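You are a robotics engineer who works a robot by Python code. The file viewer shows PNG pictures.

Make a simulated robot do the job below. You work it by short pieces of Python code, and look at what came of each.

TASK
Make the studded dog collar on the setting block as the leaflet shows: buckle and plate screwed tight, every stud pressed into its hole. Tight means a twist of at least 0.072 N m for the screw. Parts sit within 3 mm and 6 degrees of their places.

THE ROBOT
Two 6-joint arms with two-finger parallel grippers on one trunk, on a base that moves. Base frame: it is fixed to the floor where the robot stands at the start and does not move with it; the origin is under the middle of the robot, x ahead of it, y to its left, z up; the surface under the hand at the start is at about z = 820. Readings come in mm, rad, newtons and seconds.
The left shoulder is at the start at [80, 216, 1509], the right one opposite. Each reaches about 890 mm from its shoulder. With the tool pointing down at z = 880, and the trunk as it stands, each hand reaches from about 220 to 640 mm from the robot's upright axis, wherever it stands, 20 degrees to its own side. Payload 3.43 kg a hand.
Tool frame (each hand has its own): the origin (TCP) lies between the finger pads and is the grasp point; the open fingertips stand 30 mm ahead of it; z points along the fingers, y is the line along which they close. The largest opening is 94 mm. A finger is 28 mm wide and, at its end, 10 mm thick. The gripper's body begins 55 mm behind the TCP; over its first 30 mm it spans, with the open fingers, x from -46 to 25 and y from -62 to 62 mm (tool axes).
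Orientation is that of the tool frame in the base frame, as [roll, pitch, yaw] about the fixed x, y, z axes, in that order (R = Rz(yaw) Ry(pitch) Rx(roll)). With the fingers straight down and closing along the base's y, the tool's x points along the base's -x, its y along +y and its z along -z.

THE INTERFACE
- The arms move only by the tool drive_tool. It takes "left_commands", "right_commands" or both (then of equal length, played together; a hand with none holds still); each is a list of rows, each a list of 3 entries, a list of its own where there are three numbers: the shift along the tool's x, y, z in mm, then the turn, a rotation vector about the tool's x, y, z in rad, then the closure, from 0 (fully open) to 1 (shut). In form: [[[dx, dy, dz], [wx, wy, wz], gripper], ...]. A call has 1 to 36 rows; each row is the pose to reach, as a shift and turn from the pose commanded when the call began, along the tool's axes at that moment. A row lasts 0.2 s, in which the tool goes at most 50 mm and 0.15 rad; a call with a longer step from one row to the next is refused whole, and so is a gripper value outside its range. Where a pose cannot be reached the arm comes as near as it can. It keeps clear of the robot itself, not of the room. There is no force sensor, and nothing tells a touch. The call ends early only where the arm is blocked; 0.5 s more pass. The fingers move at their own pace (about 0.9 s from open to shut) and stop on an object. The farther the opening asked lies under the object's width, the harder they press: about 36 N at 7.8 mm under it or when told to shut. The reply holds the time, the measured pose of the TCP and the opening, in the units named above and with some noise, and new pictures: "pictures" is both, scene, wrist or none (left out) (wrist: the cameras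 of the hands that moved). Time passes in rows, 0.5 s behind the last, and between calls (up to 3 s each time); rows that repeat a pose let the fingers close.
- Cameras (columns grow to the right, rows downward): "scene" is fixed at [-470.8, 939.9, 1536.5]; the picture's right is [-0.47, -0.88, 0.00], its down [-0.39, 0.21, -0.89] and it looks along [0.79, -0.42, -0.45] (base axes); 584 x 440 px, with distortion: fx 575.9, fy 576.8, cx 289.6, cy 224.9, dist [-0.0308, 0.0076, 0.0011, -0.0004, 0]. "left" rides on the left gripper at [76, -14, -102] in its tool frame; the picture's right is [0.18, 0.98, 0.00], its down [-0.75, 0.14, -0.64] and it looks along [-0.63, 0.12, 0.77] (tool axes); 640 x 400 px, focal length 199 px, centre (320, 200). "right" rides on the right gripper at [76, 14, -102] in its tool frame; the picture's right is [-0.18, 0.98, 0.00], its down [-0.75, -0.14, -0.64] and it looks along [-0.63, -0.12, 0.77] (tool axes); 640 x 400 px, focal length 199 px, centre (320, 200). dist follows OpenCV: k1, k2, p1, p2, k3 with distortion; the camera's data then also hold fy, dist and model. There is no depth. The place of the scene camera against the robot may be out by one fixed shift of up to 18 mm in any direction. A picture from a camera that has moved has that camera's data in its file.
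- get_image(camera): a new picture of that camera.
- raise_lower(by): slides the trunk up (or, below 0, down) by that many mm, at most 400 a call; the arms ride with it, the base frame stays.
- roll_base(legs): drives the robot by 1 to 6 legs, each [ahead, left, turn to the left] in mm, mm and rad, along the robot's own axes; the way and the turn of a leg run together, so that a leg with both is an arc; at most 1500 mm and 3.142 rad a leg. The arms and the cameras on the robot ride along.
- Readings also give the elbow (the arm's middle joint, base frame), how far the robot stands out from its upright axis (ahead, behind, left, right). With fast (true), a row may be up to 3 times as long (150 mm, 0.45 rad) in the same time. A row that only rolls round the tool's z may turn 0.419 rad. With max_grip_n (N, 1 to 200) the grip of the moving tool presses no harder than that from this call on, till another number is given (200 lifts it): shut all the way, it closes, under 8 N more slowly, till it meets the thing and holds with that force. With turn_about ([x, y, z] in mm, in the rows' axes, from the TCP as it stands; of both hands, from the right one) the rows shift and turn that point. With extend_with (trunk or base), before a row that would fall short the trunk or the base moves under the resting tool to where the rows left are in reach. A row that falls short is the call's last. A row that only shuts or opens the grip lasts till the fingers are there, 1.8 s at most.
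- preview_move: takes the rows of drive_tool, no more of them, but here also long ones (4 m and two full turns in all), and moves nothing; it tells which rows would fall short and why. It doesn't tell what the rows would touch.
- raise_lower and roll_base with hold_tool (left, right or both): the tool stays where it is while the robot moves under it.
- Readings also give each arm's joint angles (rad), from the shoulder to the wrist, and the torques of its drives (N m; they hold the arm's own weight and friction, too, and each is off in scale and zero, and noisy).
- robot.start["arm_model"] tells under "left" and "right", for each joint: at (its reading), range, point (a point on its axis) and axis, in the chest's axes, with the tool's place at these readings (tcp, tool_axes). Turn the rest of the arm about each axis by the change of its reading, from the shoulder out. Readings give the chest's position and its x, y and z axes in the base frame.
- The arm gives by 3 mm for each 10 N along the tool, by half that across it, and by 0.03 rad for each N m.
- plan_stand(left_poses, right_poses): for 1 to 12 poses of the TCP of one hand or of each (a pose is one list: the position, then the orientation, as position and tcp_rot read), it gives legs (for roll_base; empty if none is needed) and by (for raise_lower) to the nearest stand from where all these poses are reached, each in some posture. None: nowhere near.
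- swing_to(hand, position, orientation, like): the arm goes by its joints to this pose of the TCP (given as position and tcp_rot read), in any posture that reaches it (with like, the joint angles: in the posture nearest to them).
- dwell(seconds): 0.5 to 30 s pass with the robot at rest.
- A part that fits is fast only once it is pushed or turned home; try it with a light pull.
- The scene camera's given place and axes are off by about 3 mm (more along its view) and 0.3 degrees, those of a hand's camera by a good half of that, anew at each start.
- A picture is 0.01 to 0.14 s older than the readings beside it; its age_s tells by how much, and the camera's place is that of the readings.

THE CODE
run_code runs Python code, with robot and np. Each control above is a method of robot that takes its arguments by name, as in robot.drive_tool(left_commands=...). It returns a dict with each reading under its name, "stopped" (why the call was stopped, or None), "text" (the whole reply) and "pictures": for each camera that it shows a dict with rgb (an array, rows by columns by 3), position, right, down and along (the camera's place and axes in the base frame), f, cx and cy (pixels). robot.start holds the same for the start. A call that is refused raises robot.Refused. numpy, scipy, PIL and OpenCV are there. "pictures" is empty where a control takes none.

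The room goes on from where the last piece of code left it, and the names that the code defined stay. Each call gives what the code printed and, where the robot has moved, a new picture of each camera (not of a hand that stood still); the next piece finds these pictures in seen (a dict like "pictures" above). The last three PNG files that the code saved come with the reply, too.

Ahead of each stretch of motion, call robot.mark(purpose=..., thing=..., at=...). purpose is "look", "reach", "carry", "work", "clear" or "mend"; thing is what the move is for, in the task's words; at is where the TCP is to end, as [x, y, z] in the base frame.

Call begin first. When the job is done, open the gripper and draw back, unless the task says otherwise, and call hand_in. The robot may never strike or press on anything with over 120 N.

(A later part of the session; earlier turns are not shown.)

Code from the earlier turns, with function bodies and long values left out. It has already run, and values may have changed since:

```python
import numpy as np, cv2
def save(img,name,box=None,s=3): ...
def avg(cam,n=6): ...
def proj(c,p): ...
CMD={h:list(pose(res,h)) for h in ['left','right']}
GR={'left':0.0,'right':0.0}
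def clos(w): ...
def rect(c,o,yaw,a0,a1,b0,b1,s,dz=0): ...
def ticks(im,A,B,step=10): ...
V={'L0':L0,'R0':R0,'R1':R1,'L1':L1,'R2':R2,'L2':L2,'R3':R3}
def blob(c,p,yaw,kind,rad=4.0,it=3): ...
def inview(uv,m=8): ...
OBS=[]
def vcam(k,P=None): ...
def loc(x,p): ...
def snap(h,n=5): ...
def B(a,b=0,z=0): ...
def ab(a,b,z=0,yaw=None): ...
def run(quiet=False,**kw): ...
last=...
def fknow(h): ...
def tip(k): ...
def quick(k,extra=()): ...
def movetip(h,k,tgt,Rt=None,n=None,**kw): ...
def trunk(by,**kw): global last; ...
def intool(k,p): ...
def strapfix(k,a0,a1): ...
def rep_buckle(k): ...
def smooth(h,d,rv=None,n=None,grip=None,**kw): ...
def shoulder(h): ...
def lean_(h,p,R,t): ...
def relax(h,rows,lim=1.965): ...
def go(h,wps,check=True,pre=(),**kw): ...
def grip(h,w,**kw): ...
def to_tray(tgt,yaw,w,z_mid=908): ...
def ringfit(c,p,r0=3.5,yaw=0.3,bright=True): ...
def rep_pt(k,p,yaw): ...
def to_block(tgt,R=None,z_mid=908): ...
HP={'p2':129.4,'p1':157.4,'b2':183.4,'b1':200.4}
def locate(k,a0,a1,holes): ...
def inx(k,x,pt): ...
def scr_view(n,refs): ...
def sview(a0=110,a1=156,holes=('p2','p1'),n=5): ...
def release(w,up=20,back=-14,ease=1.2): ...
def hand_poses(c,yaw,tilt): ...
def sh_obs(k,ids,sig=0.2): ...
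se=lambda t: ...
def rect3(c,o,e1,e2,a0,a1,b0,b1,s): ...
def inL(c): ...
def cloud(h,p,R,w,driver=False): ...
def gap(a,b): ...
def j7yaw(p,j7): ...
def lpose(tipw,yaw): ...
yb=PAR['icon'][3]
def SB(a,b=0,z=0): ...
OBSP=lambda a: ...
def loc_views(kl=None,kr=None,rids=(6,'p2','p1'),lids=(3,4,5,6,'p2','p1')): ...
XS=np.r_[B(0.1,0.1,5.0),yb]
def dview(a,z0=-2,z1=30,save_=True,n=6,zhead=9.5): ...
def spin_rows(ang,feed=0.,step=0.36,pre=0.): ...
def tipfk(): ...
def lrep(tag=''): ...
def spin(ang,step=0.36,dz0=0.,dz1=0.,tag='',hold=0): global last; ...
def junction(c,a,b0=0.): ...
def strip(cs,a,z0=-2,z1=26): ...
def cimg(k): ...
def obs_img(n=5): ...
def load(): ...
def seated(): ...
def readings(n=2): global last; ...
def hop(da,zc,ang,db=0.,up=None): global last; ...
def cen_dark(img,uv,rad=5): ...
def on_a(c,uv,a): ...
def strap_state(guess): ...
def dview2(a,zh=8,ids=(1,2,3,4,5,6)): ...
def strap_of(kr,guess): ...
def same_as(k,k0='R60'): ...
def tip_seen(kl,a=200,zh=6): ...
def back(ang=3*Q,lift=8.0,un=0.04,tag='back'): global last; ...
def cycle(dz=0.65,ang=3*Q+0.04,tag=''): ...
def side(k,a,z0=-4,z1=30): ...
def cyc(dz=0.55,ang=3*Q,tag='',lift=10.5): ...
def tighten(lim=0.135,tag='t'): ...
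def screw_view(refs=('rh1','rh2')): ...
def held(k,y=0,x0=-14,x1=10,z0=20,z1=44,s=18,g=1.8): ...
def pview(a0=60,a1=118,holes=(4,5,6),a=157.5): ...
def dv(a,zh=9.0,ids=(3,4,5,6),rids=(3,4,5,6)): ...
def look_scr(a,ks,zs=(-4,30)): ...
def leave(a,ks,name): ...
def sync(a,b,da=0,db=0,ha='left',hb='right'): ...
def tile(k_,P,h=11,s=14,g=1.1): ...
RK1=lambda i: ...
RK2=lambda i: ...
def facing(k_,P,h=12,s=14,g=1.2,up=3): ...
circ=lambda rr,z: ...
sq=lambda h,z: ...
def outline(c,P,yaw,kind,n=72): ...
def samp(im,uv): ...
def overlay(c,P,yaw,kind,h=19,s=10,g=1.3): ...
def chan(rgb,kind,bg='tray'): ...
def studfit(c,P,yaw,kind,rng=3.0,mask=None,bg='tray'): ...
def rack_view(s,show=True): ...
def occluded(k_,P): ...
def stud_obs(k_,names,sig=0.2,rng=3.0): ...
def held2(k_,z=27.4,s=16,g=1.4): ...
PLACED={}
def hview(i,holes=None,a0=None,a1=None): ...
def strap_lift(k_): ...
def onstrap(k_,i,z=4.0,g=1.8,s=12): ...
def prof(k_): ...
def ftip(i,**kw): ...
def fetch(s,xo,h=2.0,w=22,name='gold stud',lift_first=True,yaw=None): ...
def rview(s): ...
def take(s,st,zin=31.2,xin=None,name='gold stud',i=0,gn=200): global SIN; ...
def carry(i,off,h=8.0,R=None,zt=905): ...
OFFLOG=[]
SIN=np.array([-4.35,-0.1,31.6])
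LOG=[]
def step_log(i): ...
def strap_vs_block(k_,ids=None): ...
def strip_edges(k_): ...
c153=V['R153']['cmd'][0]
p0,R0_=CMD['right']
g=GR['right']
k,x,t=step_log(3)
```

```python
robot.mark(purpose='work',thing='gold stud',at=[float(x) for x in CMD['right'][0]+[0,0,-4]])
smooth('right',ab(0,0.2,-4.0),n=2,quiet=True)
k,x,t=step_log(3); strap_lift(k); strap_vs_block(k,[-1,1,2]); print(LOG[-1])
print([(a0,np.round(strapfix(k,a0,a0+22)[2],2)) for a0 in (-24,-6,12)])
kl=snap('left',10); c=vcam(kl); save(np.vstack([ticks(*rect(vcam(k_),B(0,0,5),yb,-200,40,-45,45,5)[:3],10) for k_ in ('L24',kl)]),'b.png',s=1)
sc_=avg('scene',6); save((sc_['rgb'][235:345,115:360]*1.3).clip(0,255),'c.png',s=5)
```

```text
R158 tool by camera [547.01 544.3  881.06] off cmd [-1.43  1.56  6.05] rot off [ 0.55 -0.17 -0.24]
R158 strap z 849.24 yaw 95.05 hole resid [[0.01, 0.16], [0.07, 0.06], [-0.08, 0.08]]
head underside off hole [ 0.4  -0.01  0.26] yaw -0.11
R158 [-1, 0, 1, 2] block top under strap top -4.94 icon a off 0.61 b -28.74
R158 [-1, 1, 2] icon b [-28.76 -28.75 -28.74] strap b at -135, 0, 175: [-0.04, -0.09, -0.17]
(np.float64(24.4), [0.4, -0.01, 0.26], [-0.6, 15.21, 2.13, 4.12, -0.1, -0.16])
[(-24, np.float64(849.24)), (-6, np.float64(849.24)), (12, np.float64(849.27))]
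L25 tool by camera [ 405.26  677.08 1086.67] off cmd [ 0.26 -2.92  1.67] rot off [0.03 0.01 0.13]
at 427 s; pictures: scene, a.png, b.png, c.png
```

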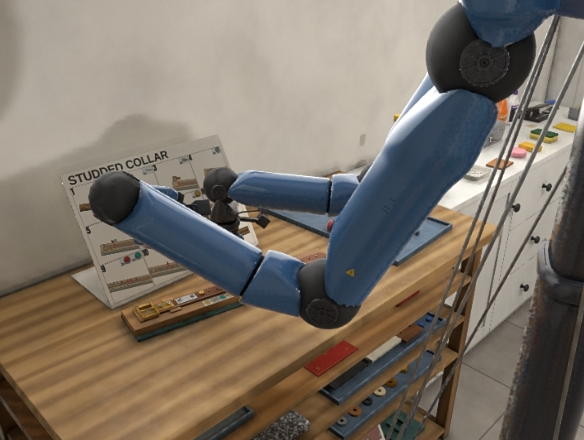

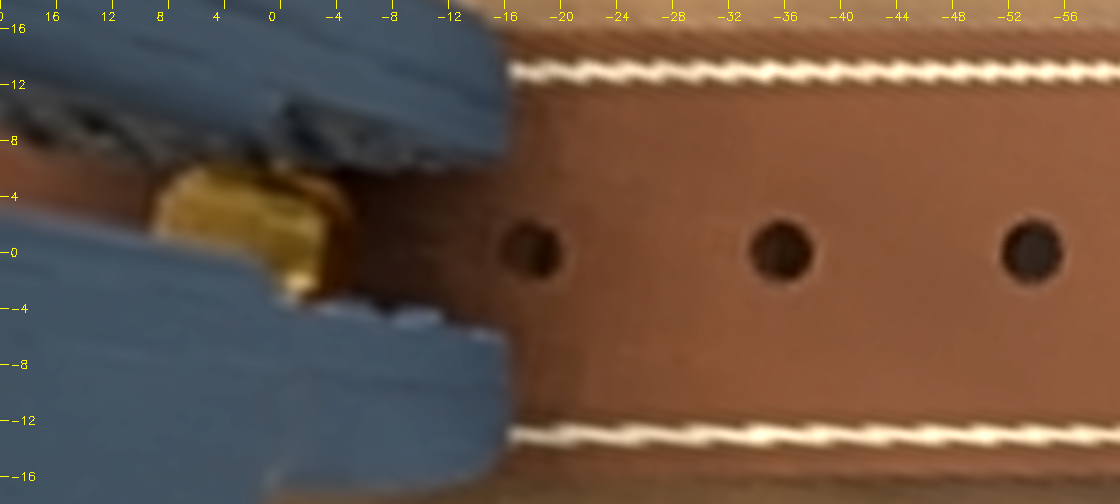

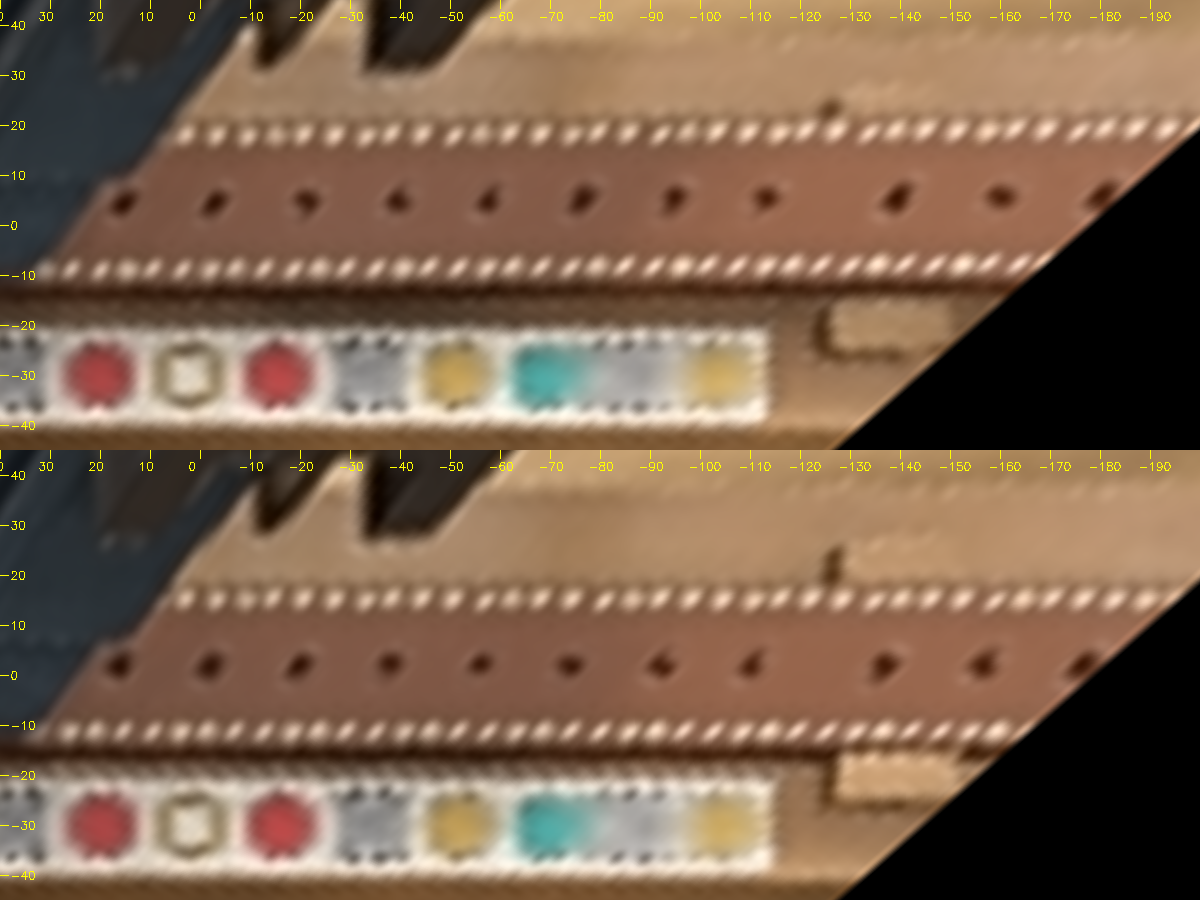

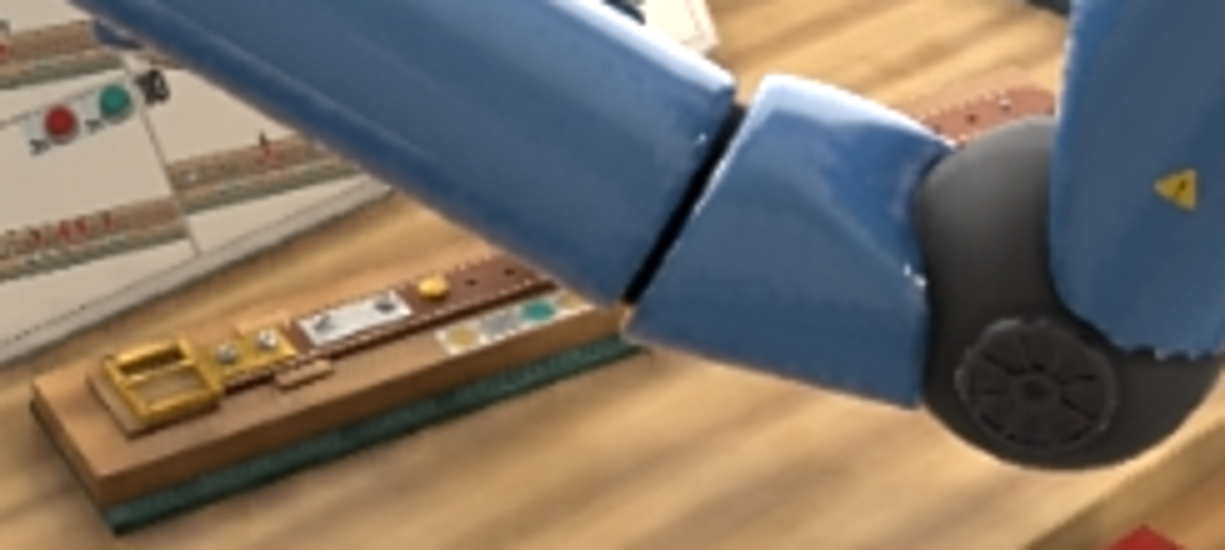

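```python
def letgo(up,w=18,name='gold stud'):
    p0,R0_=CMD['right']; g=GR['right']; p1=p0+[0,0,up]
    robot.mark(purpose='clear',thing=name,at=[float(x) for x in p0+[0,0,25]])
    run(right=[(p1,R0_,g),(p1,R0_,clos(w))],quiet=True)
letgo(3.2); PLACED[3]='G'
OFFS=np.array([-2.2,0.9,0.3])
s='G3'; fetch(s,-3.0,h=1.6); k,st=rview(s)
```

```text
right fk [732.76  37.14 872.83] -cmd [-2.97  1.24  1.23] read-fk [ 0.34  0.16 -1.53] rot [0.63 0.15 0.  ] dq [  3.4  -6.4   0.   12.7  10.2 -11.3  -2.4] open 22.7 tq [-1.13, 18.21, 2.06, 7.66, -0.18, 0.29, -0.01] cz 1423.9 t 431.7
R159 tool by camera [732.86  38.11 871.19] off cmd [-2.88  2.21 -0.41] rot off [0.53 0.1  0.06]
['G3', 'R1', 'R2', 'hG1', 'hG2'] v [ 0.19 -0.3   1.13]
G3 in tool [-3.07 -1.43 32.01] | fk tip height 2.54
at 432 s; pictures: scene, right, a.png
```

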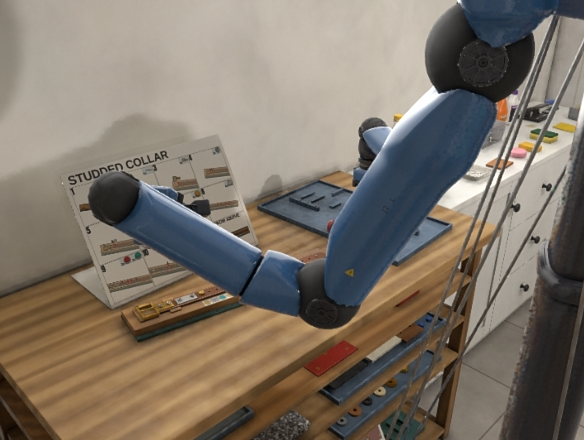

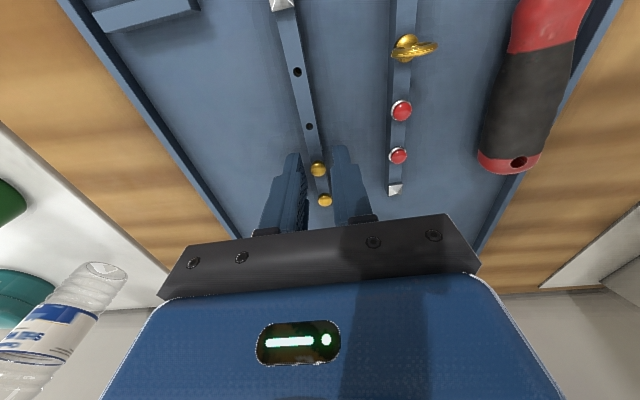

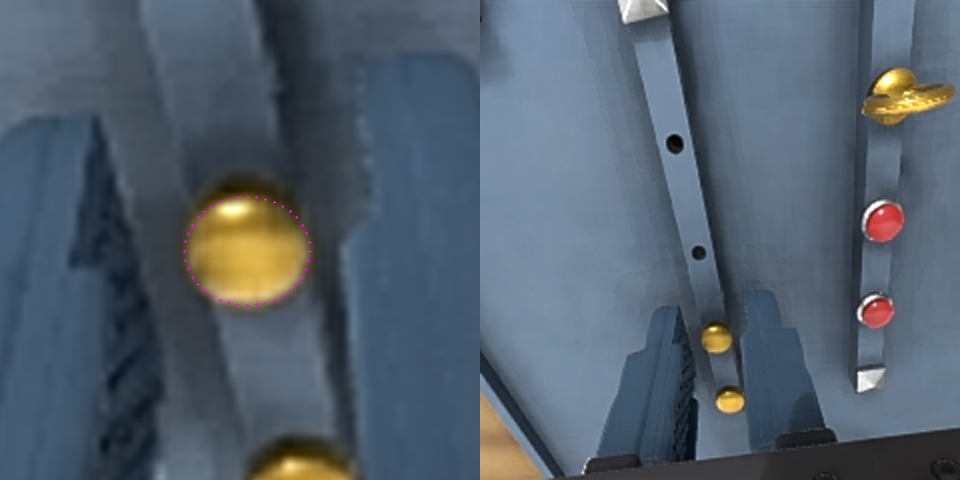

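```python
kg=take(s,st,i=-3); SIN[1]=-0.1; print(prof('R145'),prof(kg))
if 9.5<last['right_opening']<11.5:
    carry(-3,(-0.6,2.2,3.0),h=7)
    k,x,t=hview(-3); print('offset was',OFFLOG[-1][1]+ab(*(t-[0,0,7]))); strap_lift(k)
```

```text
R160 tool by camera [732.68  37.04 870.55] off cmd [-3.49  2.36 -0.24] rot off [0.58 0.14 0.09]
['R1', 'R2', 'hG1', 'hG2'] opening 10.3 stud in tool [-3.05  0.17 30.63] fk tip height 1.62
(np.float64(1.25), np.float64(-9.9)) (np.float64(1.9), np.float64(-9.0))
right fk [554.53 437.08 887.41] -cmd [-3.   -0.44  2.17] read-fk [ 1.27 -0.58 -1.01] rot [ 0.25  0.01 -0.06] dq [-3.6 -7.7  0.  16.4  3.  -5.4  5.1] open 10.3 tq [-0.92, 15.52, 1.46, 7.21, -0.13, 0.08, -0.09] cz 1423.9 t 435.6
R161 tool by camera [555.37 435.61 886.43] off cmd [-2.16 -1.9   1.19] rot off [ 0.32 -0.   -0.06]
R161 strap z 849.49 yaw 95.10 hole resid [[0.0, 0.03], [-0.0, 0.03]]
head underside off hole [-0.48 -2.07  6.33] yaw 0.02
offset was [-2.62  1.54  2.33]
R161 [-6, -5, -4] block top under strap top -4.62 icon a off 0.48 b -28.86
at 436 s; pictures: scene, right, a.png
```

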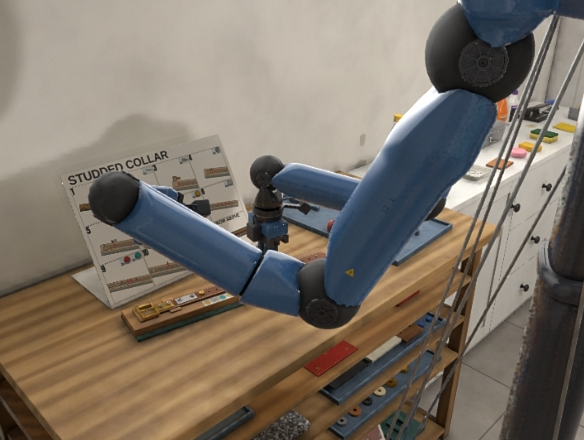

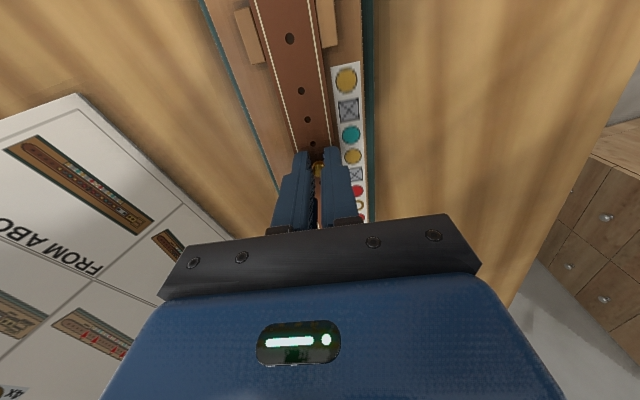

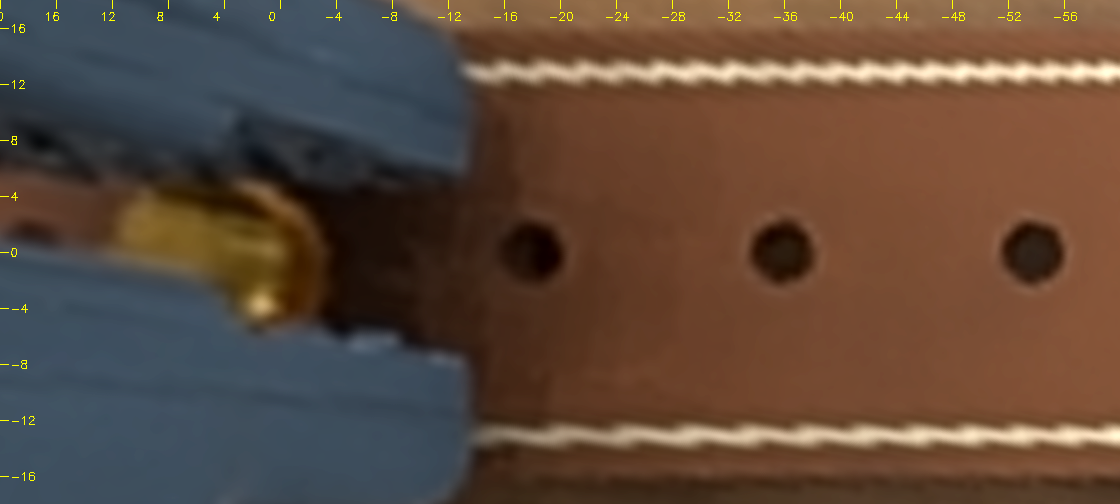

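```python
AIM=np.array([0.3,-0.05])
def align(i,t,h=4.6,tol=0.65,**kw):
    for n in range(3):
        e=AIM-t[:2]
        if np.hypot(*e)<tol: break
        dz=min(0,h-t[2]); smooth('right',ab(*(e*0.8),dz),n=2 if dz<-1 else 1,quiet=True); k,x,t=hview(i,**kw)
    return t
def press(i,t,extra=5.5,name='gold stud',**kw):
    e=(AIM-t[:2])*0.5; p0,R0_=CMD['right']; g=GR['right']; D=t[2]-0.25; tq0=last['right_joint torques'][1]
    robot.mark(purpose='work',thing=name,at=[float(x) for x in p0+[0,0,-D]])
    zs=[D*0.25,D*0.7,D+0.8,D+extra*0.65,D+extra]
    run(right=[(p0+ab(*e,-z),R0_,g) for z in zs],quiet=True)
    k,x,t=hview(i,**kw); lever=np.linalg.norm((CMD['right'][0]-shoulder('right'))[:2])/1000
    F=(tq0-last['right_joint torques'][1])/lever; print('press force about %.1f N'%F,last['right_joint torques']); return k,x,t,F
t=align(-3,t)
if np.hypot(*(AIM-t[:2]))<0.7: k,x,t,F=press(-3,t); print(prof(kg),prof(k))
```

```text
R162 tool by camera [558.88 439.91 886.64] off cmd [-0.2   1.63  3.13] rot off [ 0.32  0.01 -0.16]
R162 strap z 850.53 yaw 95.04 hole resid [[-0.07, -0.08], [0.07, 0.05]]
head underside off hole [0.79 1.51 5.5 ] yaw -0.02
R163 tool by camera [555.82 437.4  885.94] off cmd [-2.05 -0.38  3.33] rot off [ 0.25 -0.03 -0.06]
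R163 strap z 851.20 yaw 95.16 hole resid [[0.04, 0.14], [-0.04, 0.01]]
head underside off hole [0.63 0.42 4.13] yaw -0.04
R164 tool by camera [556.78 438.43 880.77] off cmd [-0.88  0.84  7.54] rot off [ 0.27 -0.04 -0.09]
R164 strap z 849.77 yaw 95.16 hole resid [[-0.08, -0.01], [0.08, 0.04]]
head underside off hole [ 0.1  -0.06  0.39] yaw -0.07
press force about 9.2 N [-0.82, 12.06, 1.45, 4.54, 0.17, 0.8, -0.17]
(np.float64(1.9), np.float64(-9.0)) (np.float64(2.05), np.float64(-8.9))
at 438 s; pictures: scene, right, a.png
```

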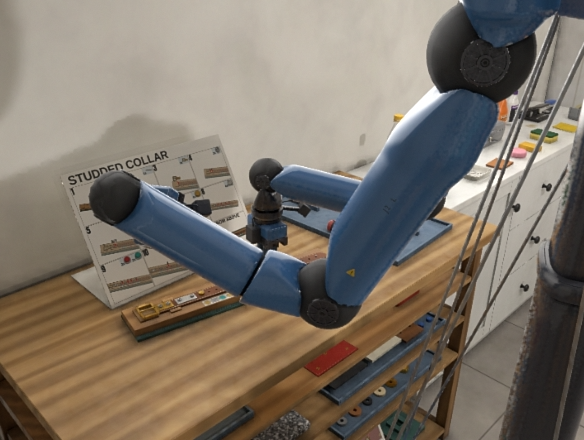

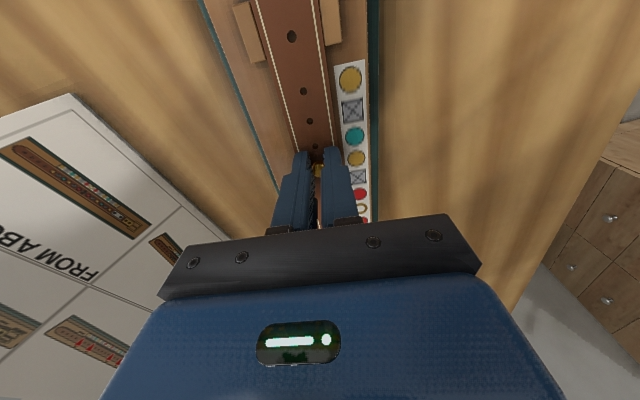

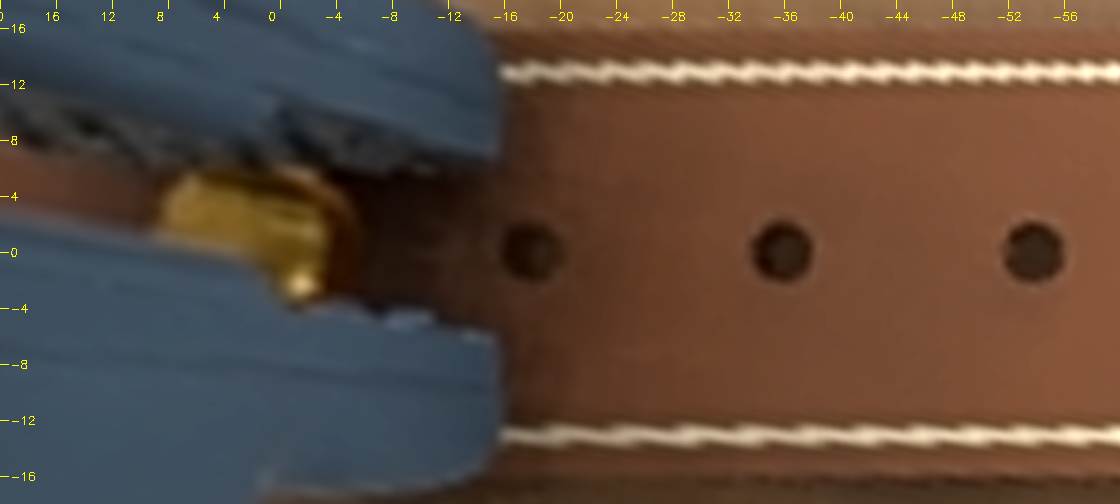

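```python
smooth('right',[0,0,-2.3],n=1); k,x,t=hview(-3); strap_lift(k)
if t[2]<0.8:
    letgo(5.8); PLACED[-3]='G'
    OFFS=np.array([-2.6,1.6,0.7])
    s='G4'; fetch(s,-3.0,h=1.6); k,st=rview(s)
```

```text
right fk [558.19 439.28 880.22] -cmd [0.54 1.69 9.28] read-fk [-1.29 -1.78  1.08] rot [ 0.14 -0.12 -0.2 ] dq [ -1.7   3.6   0.   24.6   0.  -24.9   5.3] open 10.3 tq [-3.5, 10.51, 1.92, 3.76, 1.02, 1.67, -0.04] cz 1424.3 t 438.3
R165 tool by camera [556.32 438.33 880.32] off cmd [-1.34  0.74  9.38] rot off [ 0.28 -0.33 -0.11]
R165 strap z 849.40 yaw 95.18 hole resid [[-0.06, -0.01], [0.06, 0.04]]
head underside off hole [ 0.17 -0.    0.31] yaw -0.12
R165 [-6, -5, -4] block top under strap top -4.41 icon a off -0.03 b -28.75
right fk [766.29  47.89 872.48] -cmd [0.08 1.75 1.28] read-fk [ 0.31  0.31 -1.28] rot [ 0.37  0.34 -0.15] dq [-1.4  3.5  0.  -1.2  5.2 -9.3  4.4] open 21.5 tq [-0.1, 20.24, 1.3, 7.63, -0.18, 0.23, -0.13] cz 1423.8 t 442.8
R166 tool by camera [765.37  48.46 871.37] off cmd [-0.84  2.32  0.17] rot off [ 0.39  0.39 -0.09]
['G4', 'R1', 'P4', 'R2', 'hG3', 'hG2'] v [0.89 0.56 0.04]
G4 in tool [-0.19 -0.57 31.1 ] | fk tip height 2.18
at 443 s; pictures: scene, right, a.png
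```

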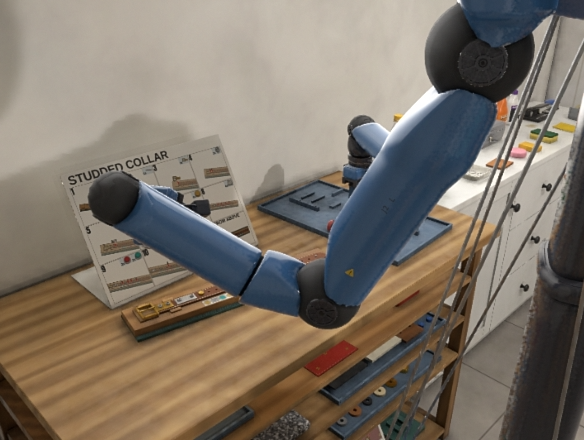

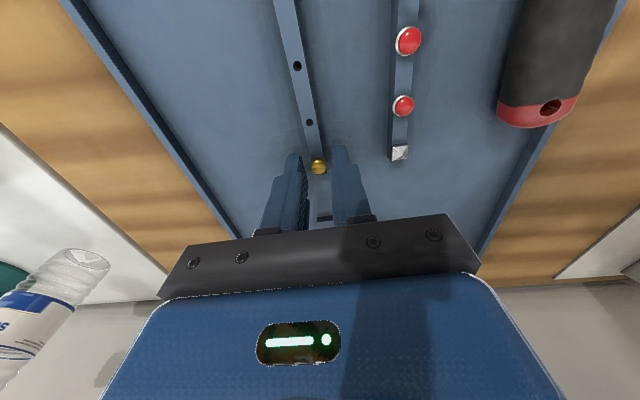

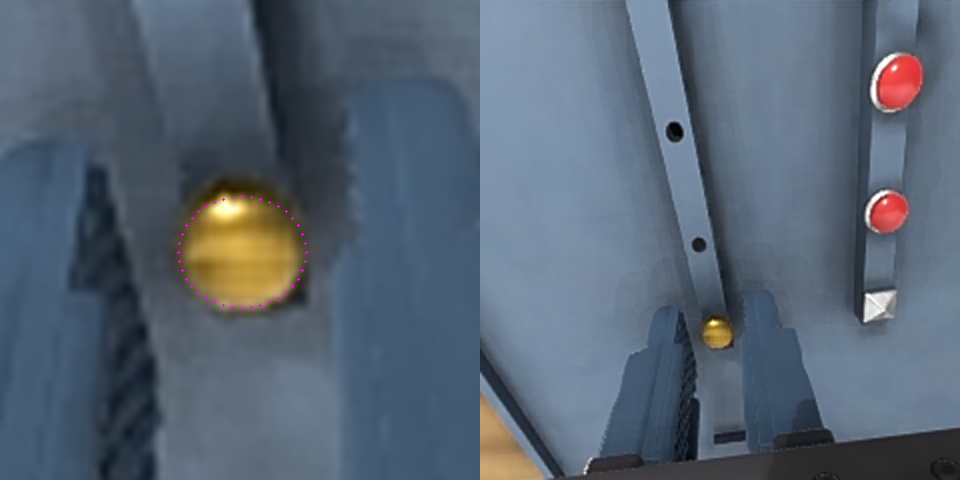

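```python
kg=take(s,st,i=-6); SIN[1]=-0.1
for k_ in ('L25','L7','L8','L9','L6'):
    if k_ not in V: continue
    c=vcam(k_); A_=[-53.7,-71.6,-89.5,-107.4,-134.4,-154.4,-174.4]
    if not all(inview(proj(c,SB(a,0,0)),3) for a in A_): continue
    off=loc(XS,blob(c,SB(-89.5,0,0),yb,'hole',7)[1])-[-89.5,0,0]
    m=np.array([loc(XS,blob(c,SB(a+off[0],off[1],0),yb,'hole',6)[1])[0] for a in A_]); print(k_,np.linalg.norm(c['position']-SB(-120,0,0)).round(),off,(m-np.mean(m[:4]-A_[:4])).round(2))
print(sorted({(o[1],o[2]) for o in OBS if o[1]=='hole'},key=str))
for k_ in V:
    if k_[0]=='R' and int(k_[1:])<16:
        print(k_,[o[2] for o in OBS if o[0]==k_ and o[1]=='hole'])
```

```text
R167 tool by camera [765.3   48.49 871.31] off cmd [-1.09  2.84  0.01] rot off [ 0.21  0.26 -0.04]
['R1', 'P4', 'R2', 'hG2', 'hG3'] opening 10.4 stud in tool [-0.95  0.47 30.94] fk tip height 1.23
L7 359.0 [0.42 1.91 0.  ] [ -53.55  -71.62  -89.58 -107.46 -133.18 -153.18 -172.98]
L8 360.0 [-0.71  1.74  0.  ] [ -53.7   -71.53  -89.72 -107.26 -133.44 -153.37 -173.22]
L9 360.0 [ 0.2  -0.34  0.  ] [ -53.76  -71.61  -89.5  -107.32 -133.13 -153.04 -172.8 ]
L6 446.0 [ 0.28 -0.35 -0.  ] [ -53.75  -71.62  -89.46 -107.37 -133.14 -153.25 -173.22]
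[('hole', 'a1'), ('hole', 'a2'), ('hole', 'a3'), ('hole', 'a4'), ('hole', -1), ('hole', -2), ('hole', -3), ('hole', -4), ('hole', -5), ('hole', -6), ('hole', 0), ('hole', 1), ('hole', 2), ('hole', 3), ('hole', 4), ('hole', 5), ('hole', 6)]
R0 [-6, -5, -4, -3, -2, -1, 0, 1, 3, 4, 'a1', 'a2', 'a3', 'a4']
R1 []
R2 []
R3 []
R4 [-4, -3, -2, -1, 0, 1, 2, 3, 4, 5, 6]
R5 [-4, -3, -2, -1, 0, 1, 2]
R6 [-4, -3, -2, -1, 0, 1, 2]
R7 []
R8 []
R9 []
R10 []
R11 []
R12 []
R13 []
R14 []
R15 []
at 444 s; pictures: scene, right
```

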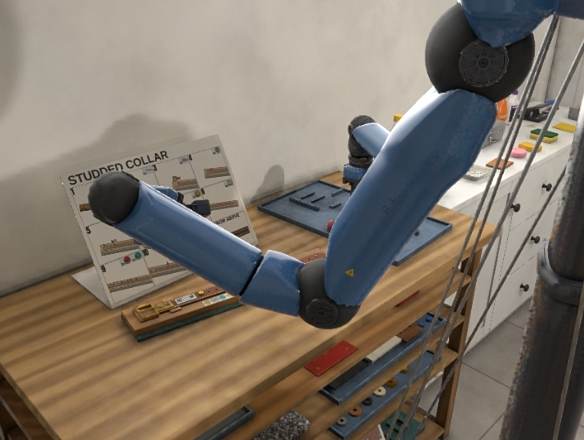

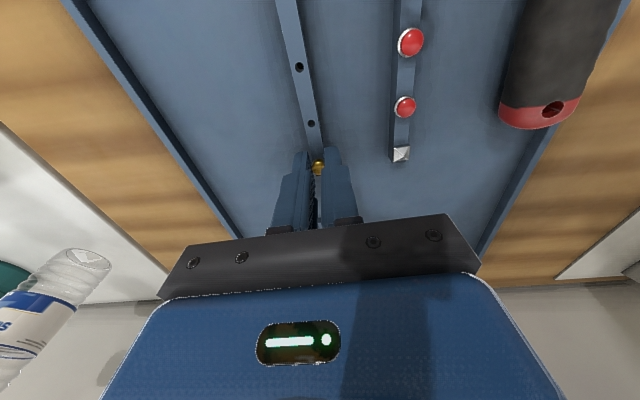

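```python
HP.update(t1=-133.25,t2=-153.2,t3=-173.1)
def align(i,t,h=4.6,tol=0.65,**kw):
    for n in range(3):
        e=AIM-t[:2]
        if np.hypot(*e)<tol: break
        dz=min(0,h-t[2]); smooth('right',ab(*(e*0.62),dz),n=2 if dz<-1 else 1,quiet=True); k,x,t=hview(i,**kw)
    return t
carry(-6,(-1.5,1.8,1.5),h=7)
kw6=dict(holes=['t1','t2','t3'])
k,x,t=hview(-6,**kw6); print('offset was',OFFLOG[-1][1]+ab(*(t-[0,0,7])))
```

```text
right fk [561.16 386.33 889.98] -cmd [-1.92 -0.19  2.93] read-fk [ 0.34 -0.03 -1.38] rot [ 0.45  0.26 -0.33] dq [ 1.7 -4.7  0.  14.5  9.  -7.6  5.9] open 10.4 tq [-1.45, 13.67, 1.76, 6.97, -0.12, 0.29, -0.03] cz 1423.9 t 447.0
R168 tool by camera [560.58 387.71 889.25] off cmd [-2.51  1.19  2.2 ] rot off [ 0.5   0.2  -0.26]
R168 strap z 849.83 yaw 95.06 hole resid [[0.05, 0.04], [0.02, 0.03], [-0.07, 0.01]]
head underside off hole [-0.52 -0.24  8.49] yaw -0.15
offset was [-1.7   1.26  2.99]
at 447 s; pictures: scene, right, a.png
```

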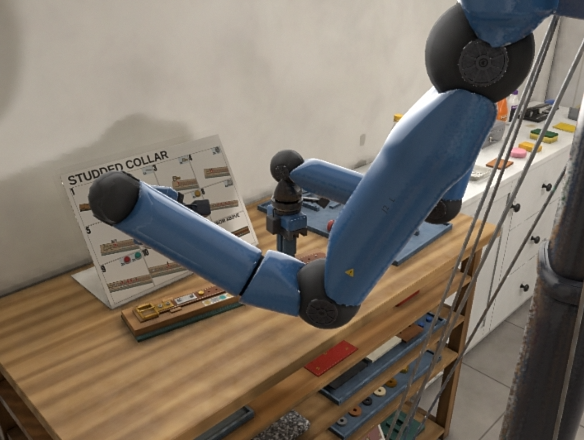

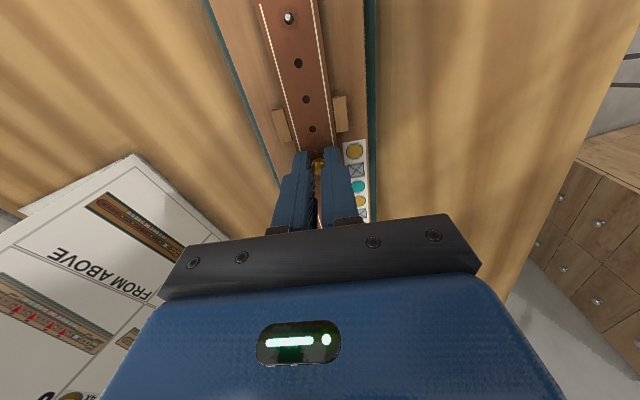

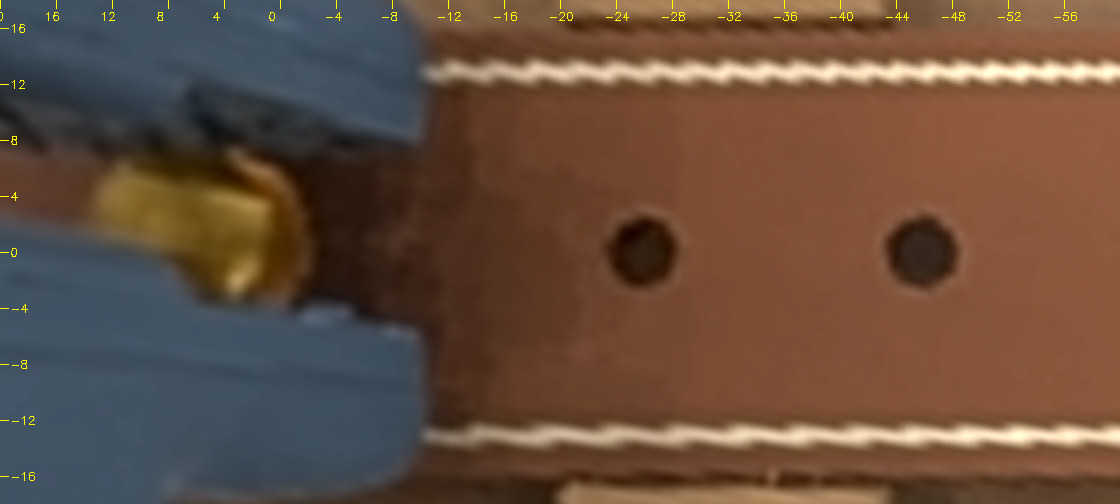

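```python
t=align(-6,t,**kw6)
if np.hypot(*(AIM-t[:2]))<0.7: k,x,t,F=press(-6,t,extra=6.5,**kw6); print(prof(kg),prof(k))
```

```text
R169 tool by camera [562.13 388.5  885.03] off cmd [-1.03  1.46  1.87] rot off [ 0.33  0.07 -0.27]
R169 strap z 849.63 yaw 95.15 hole resid [[0.04, 0.11], [-0.03, 0.04], [-0.01, 0.02]]
head underside off hole [1.04 0.25 4.47] yaw -0.24
R170 tool by camera [561.19 386.37 885.77] off cmd [-1.82 -0.2   2.61] rot off [ 0.37  0.17 -0.31]
R170 strap z 849.53 yaw 95.10 hole resid [[0.02, -0.01], [0.04, 0.11], [-0.05, -0.0]]
head underside off hole [ 0.34 -0.13  5.31] yaw -0.23
R171 tool by camera [561.3  387.26 880.92] off cmd [-1.75  0.71  9.32] rot off [ 0.31 -0.05 -0.32]
R171 strap z 850.06 yaw 95.15 hole resid [[-0.06, -0.04], [0.03, 0.04], [0.03, -0.0]]
head underside off hole [ 0.25 -0.03 -0.07] yaw -0.29
press force about 12.1 N [-1.76, 10.43, 1.6, 3.57, 0.33, 2.02, -0.08]
(np.float64(4.2), np.float64(-7.05)) (np.float64(4.2), np.float64(-7.05))
at 450 s; pictures: scene, right, a.png
```

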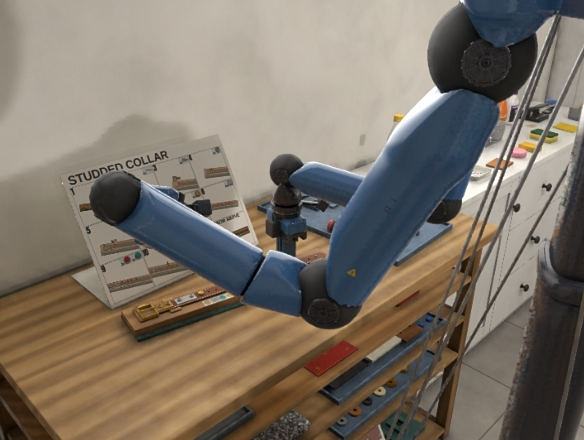

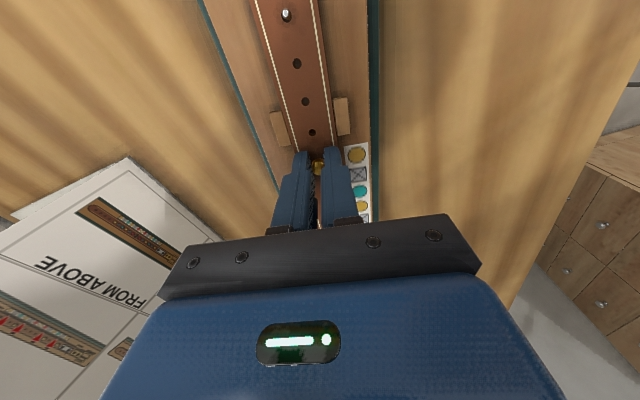

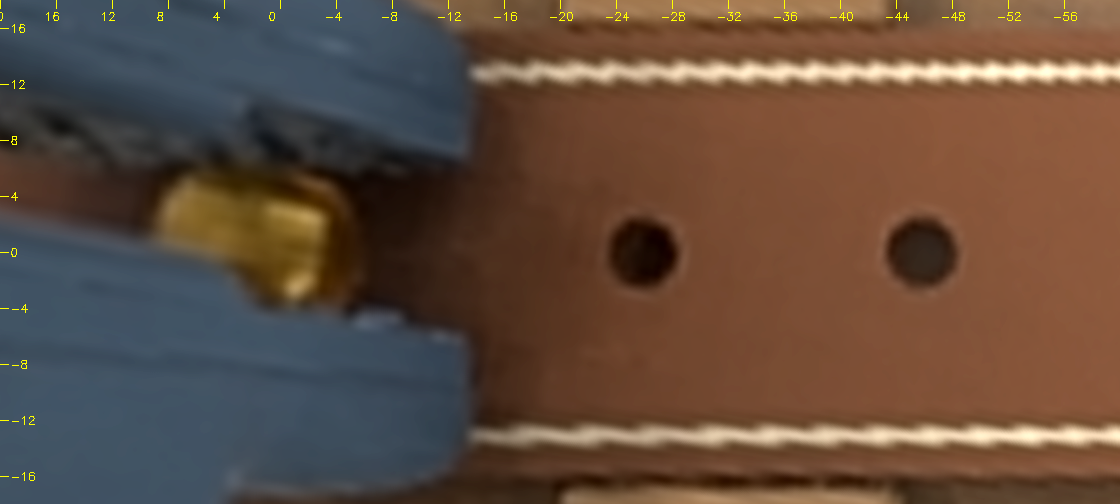

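```python
letgo(5.6); PLACED[-6]='G'
OFFS=np.array([-1.8,1.6,0.0])
s='P3'; fetch(s,-4.5,h=1.6,w=21,name='pyramid stud'); k,st=rview(s)
```

```text
right fk [642.2    1.74 872.57] -cmd [-1.52 -0.12  0.67] read-fk [ 0.2   0.26 -1.07] rot [ 0.36  0.11 -0.12] dq [ 4.7 -1.4  0.   3.7  5.3 -6.3 -1.7] open 20.6 tq [-0.52, 13.58, 1.53, 7.57, -0.15, 0.27, -0.15] cz 1422.8 t 454.4
R172 tool by camera [640.79   0.83 872.59] off cmd [-2.92 -1.03  0.69] rot off [ 0.21  0.04 -0.1 ]
['P1', 'P2', 'T2', 'T1', 'P3'] v [ 1.22  1.48 -0.33]
P3 in tool [-4.79  1.01 31.96] | fk tip height 2.27
at 454 s; pictures: scene, right, a.png
```

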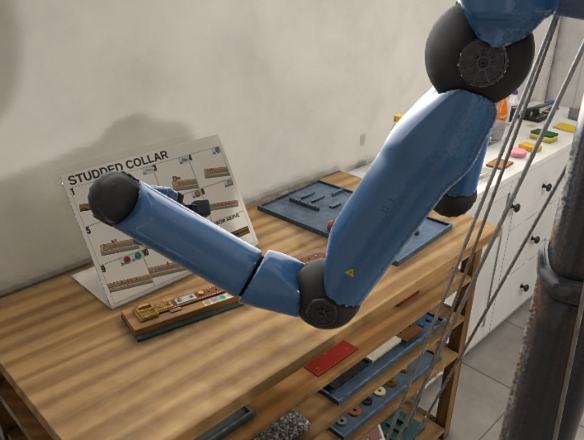

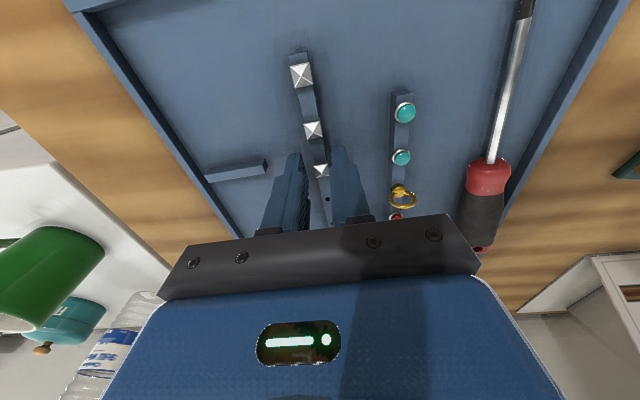

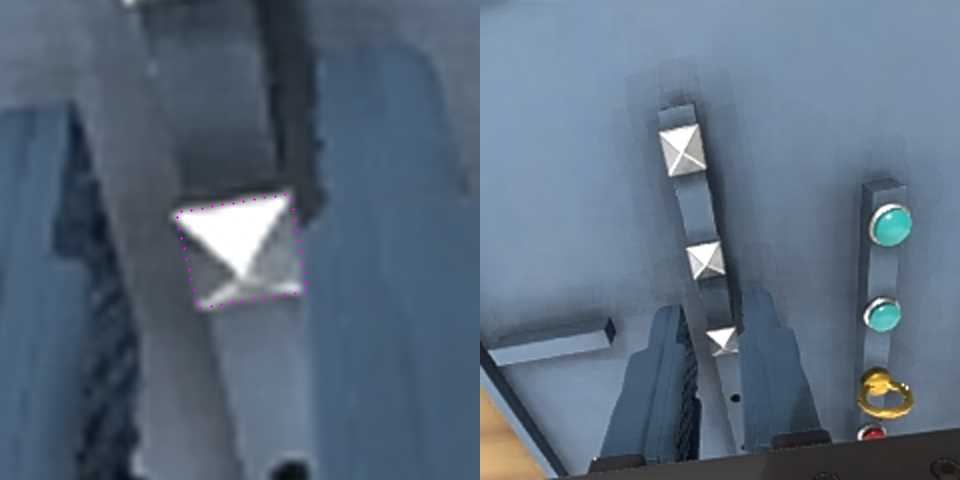

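```python
kg=take(s,st,zin=31.0,i=5,name='pyramid stud'); SIN[1]=-0.1
save(held2(kg),'b.png',s=1.2)
```

```text
R173 tool by camera [642.54   3.24 871.43] off cmd [-0.87  0.53  0.49] rot off [ 0.2   0.01 -0.06]
['P1', 'P2', 'T2', 'T1'] opening 9.8 stud in tool [-3.84  0.4  30.71] fk tip height 1.95
at 455 s; pictures: scene, right, b.png
```

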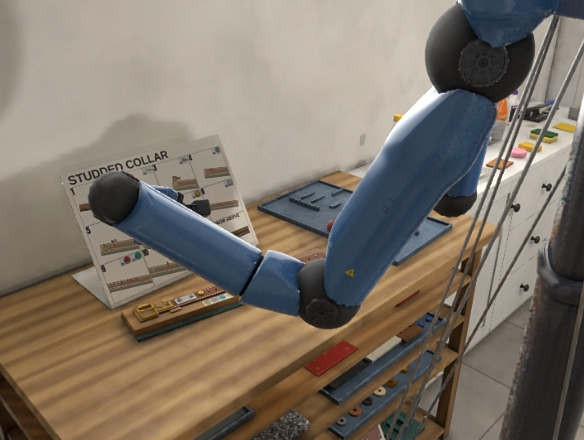

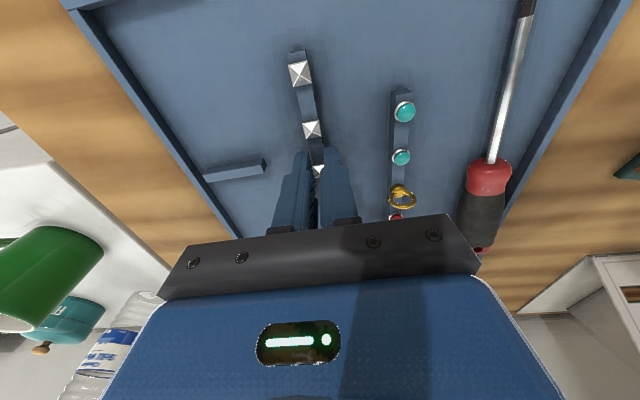

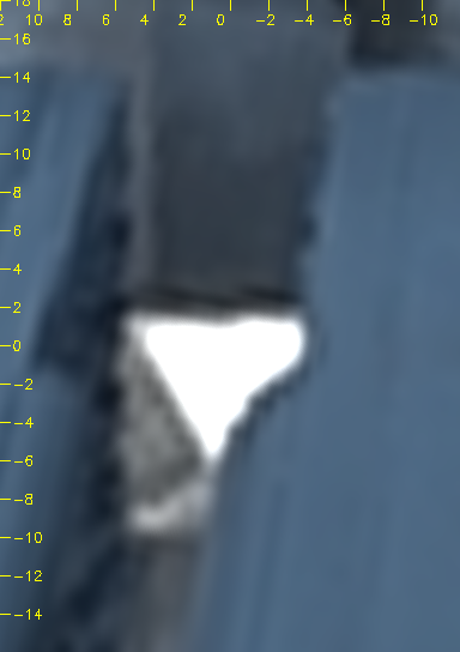

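```python
SIN[0]=-3.95
carry(5,(-0.7,2.6,5.5),h=7.5)
kw5=dict(holes=[1,2])
k,x,t=hview(5,**kw5); print('offset was',OFFLOG[-1][1]+ab(*(t-[0,0,7.5]))); strap_lift(k)
```

```text
right fk [543.87 579.75 886.98] -cmd [-0.92  0.91  3.65] read-fk [ 0.13  0.75 -2.08] rot [ 0.35  0.   -0.02] dq [-1.3 -3.3  0.  16.8  2.9 -8.2  1.8] open 9.8 tq [-0.3, 22.01, 1.52, 7.34, -0.05, 0.07, -0.09] cz 1422.9 t 459.2
R174 tool by camera [543.8  579.5  886.86] off cmd [-0.99  0.66  3.53] rot off [ 0.41 -0.05  0.05]
R174 strap z 850.51 yaw 95.18 hole resid [[-0.01, -0.01], [0.01, 0.0]]
head underside off hole [-1.38 -0.24  5.67] yaw 0.06
offset was [-0.81  1.2   3.67]
R174 [1, 2, 3, 4] block top under strap top -4.31 icon a off -0.72 b -28.97
at 459 s; pictures: scene, right, a.png
```

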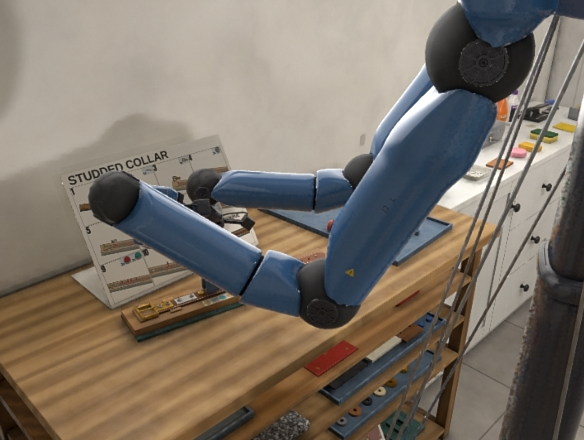

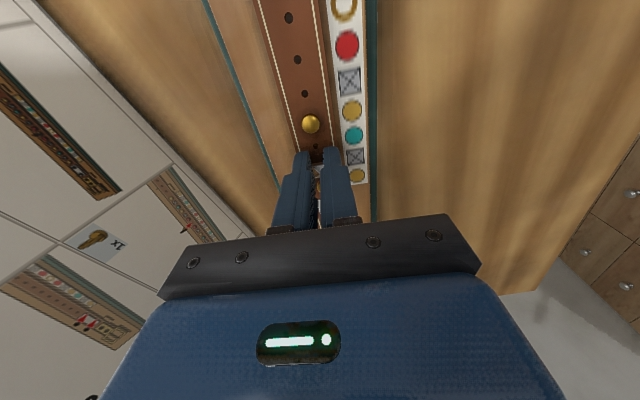

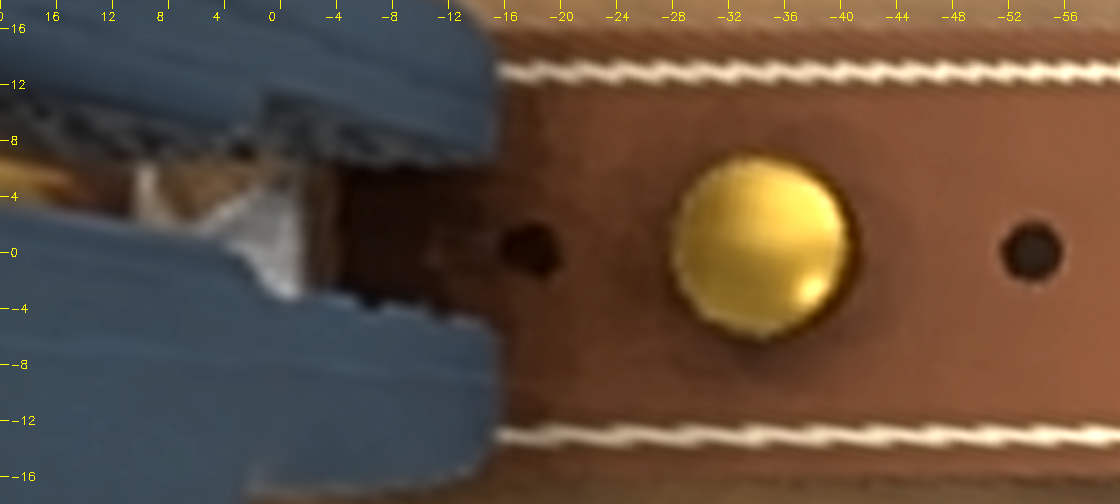

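```python
kw5=dict(holes=[0,1,2])
t=align(5,t,**kw5)
if np.hypot(*(AIM-t[:2]))<0.7: k,x,t,F=press(5,t,extra=7.0,name='pyramid stud',**kw5); save(np.hstack([held2(kg),held2(k,g=2)]),'b.png',s=1.2)
```

```text
R175 tool by camera [544.3  581.53 884.54] off cmd [-0.51  1.65  2.29] rot off [ 0.33 -0.02 -0.06]
R175 strap z 849.37 yaw 95.10 hole resid [[-1.34, -0.26], [0.63, -0.01], [0.7, -0.06]]
head underside off hole [ 0.79 -0.12  4.49] yaw 0.02
R176 tool by camera [545.11 581.69 880.63] off cmd [0.24 2.04 9.61] rot off [ 0.52 -0.21  0.03]
R176 strap z 850.01 yaw 95.22 hole resid [[-0.07, -0.01], [0.07, 0.1]]
head underside off hole [ 0.38 -0.03 -0.06] yaw -0.01
press force about 11.4 N [-1.27, 16.9, 1.89, 4.13, 0.07, 0.74, -0.06]
at 461 s; pictures: scene, right, a.png, b.png
```

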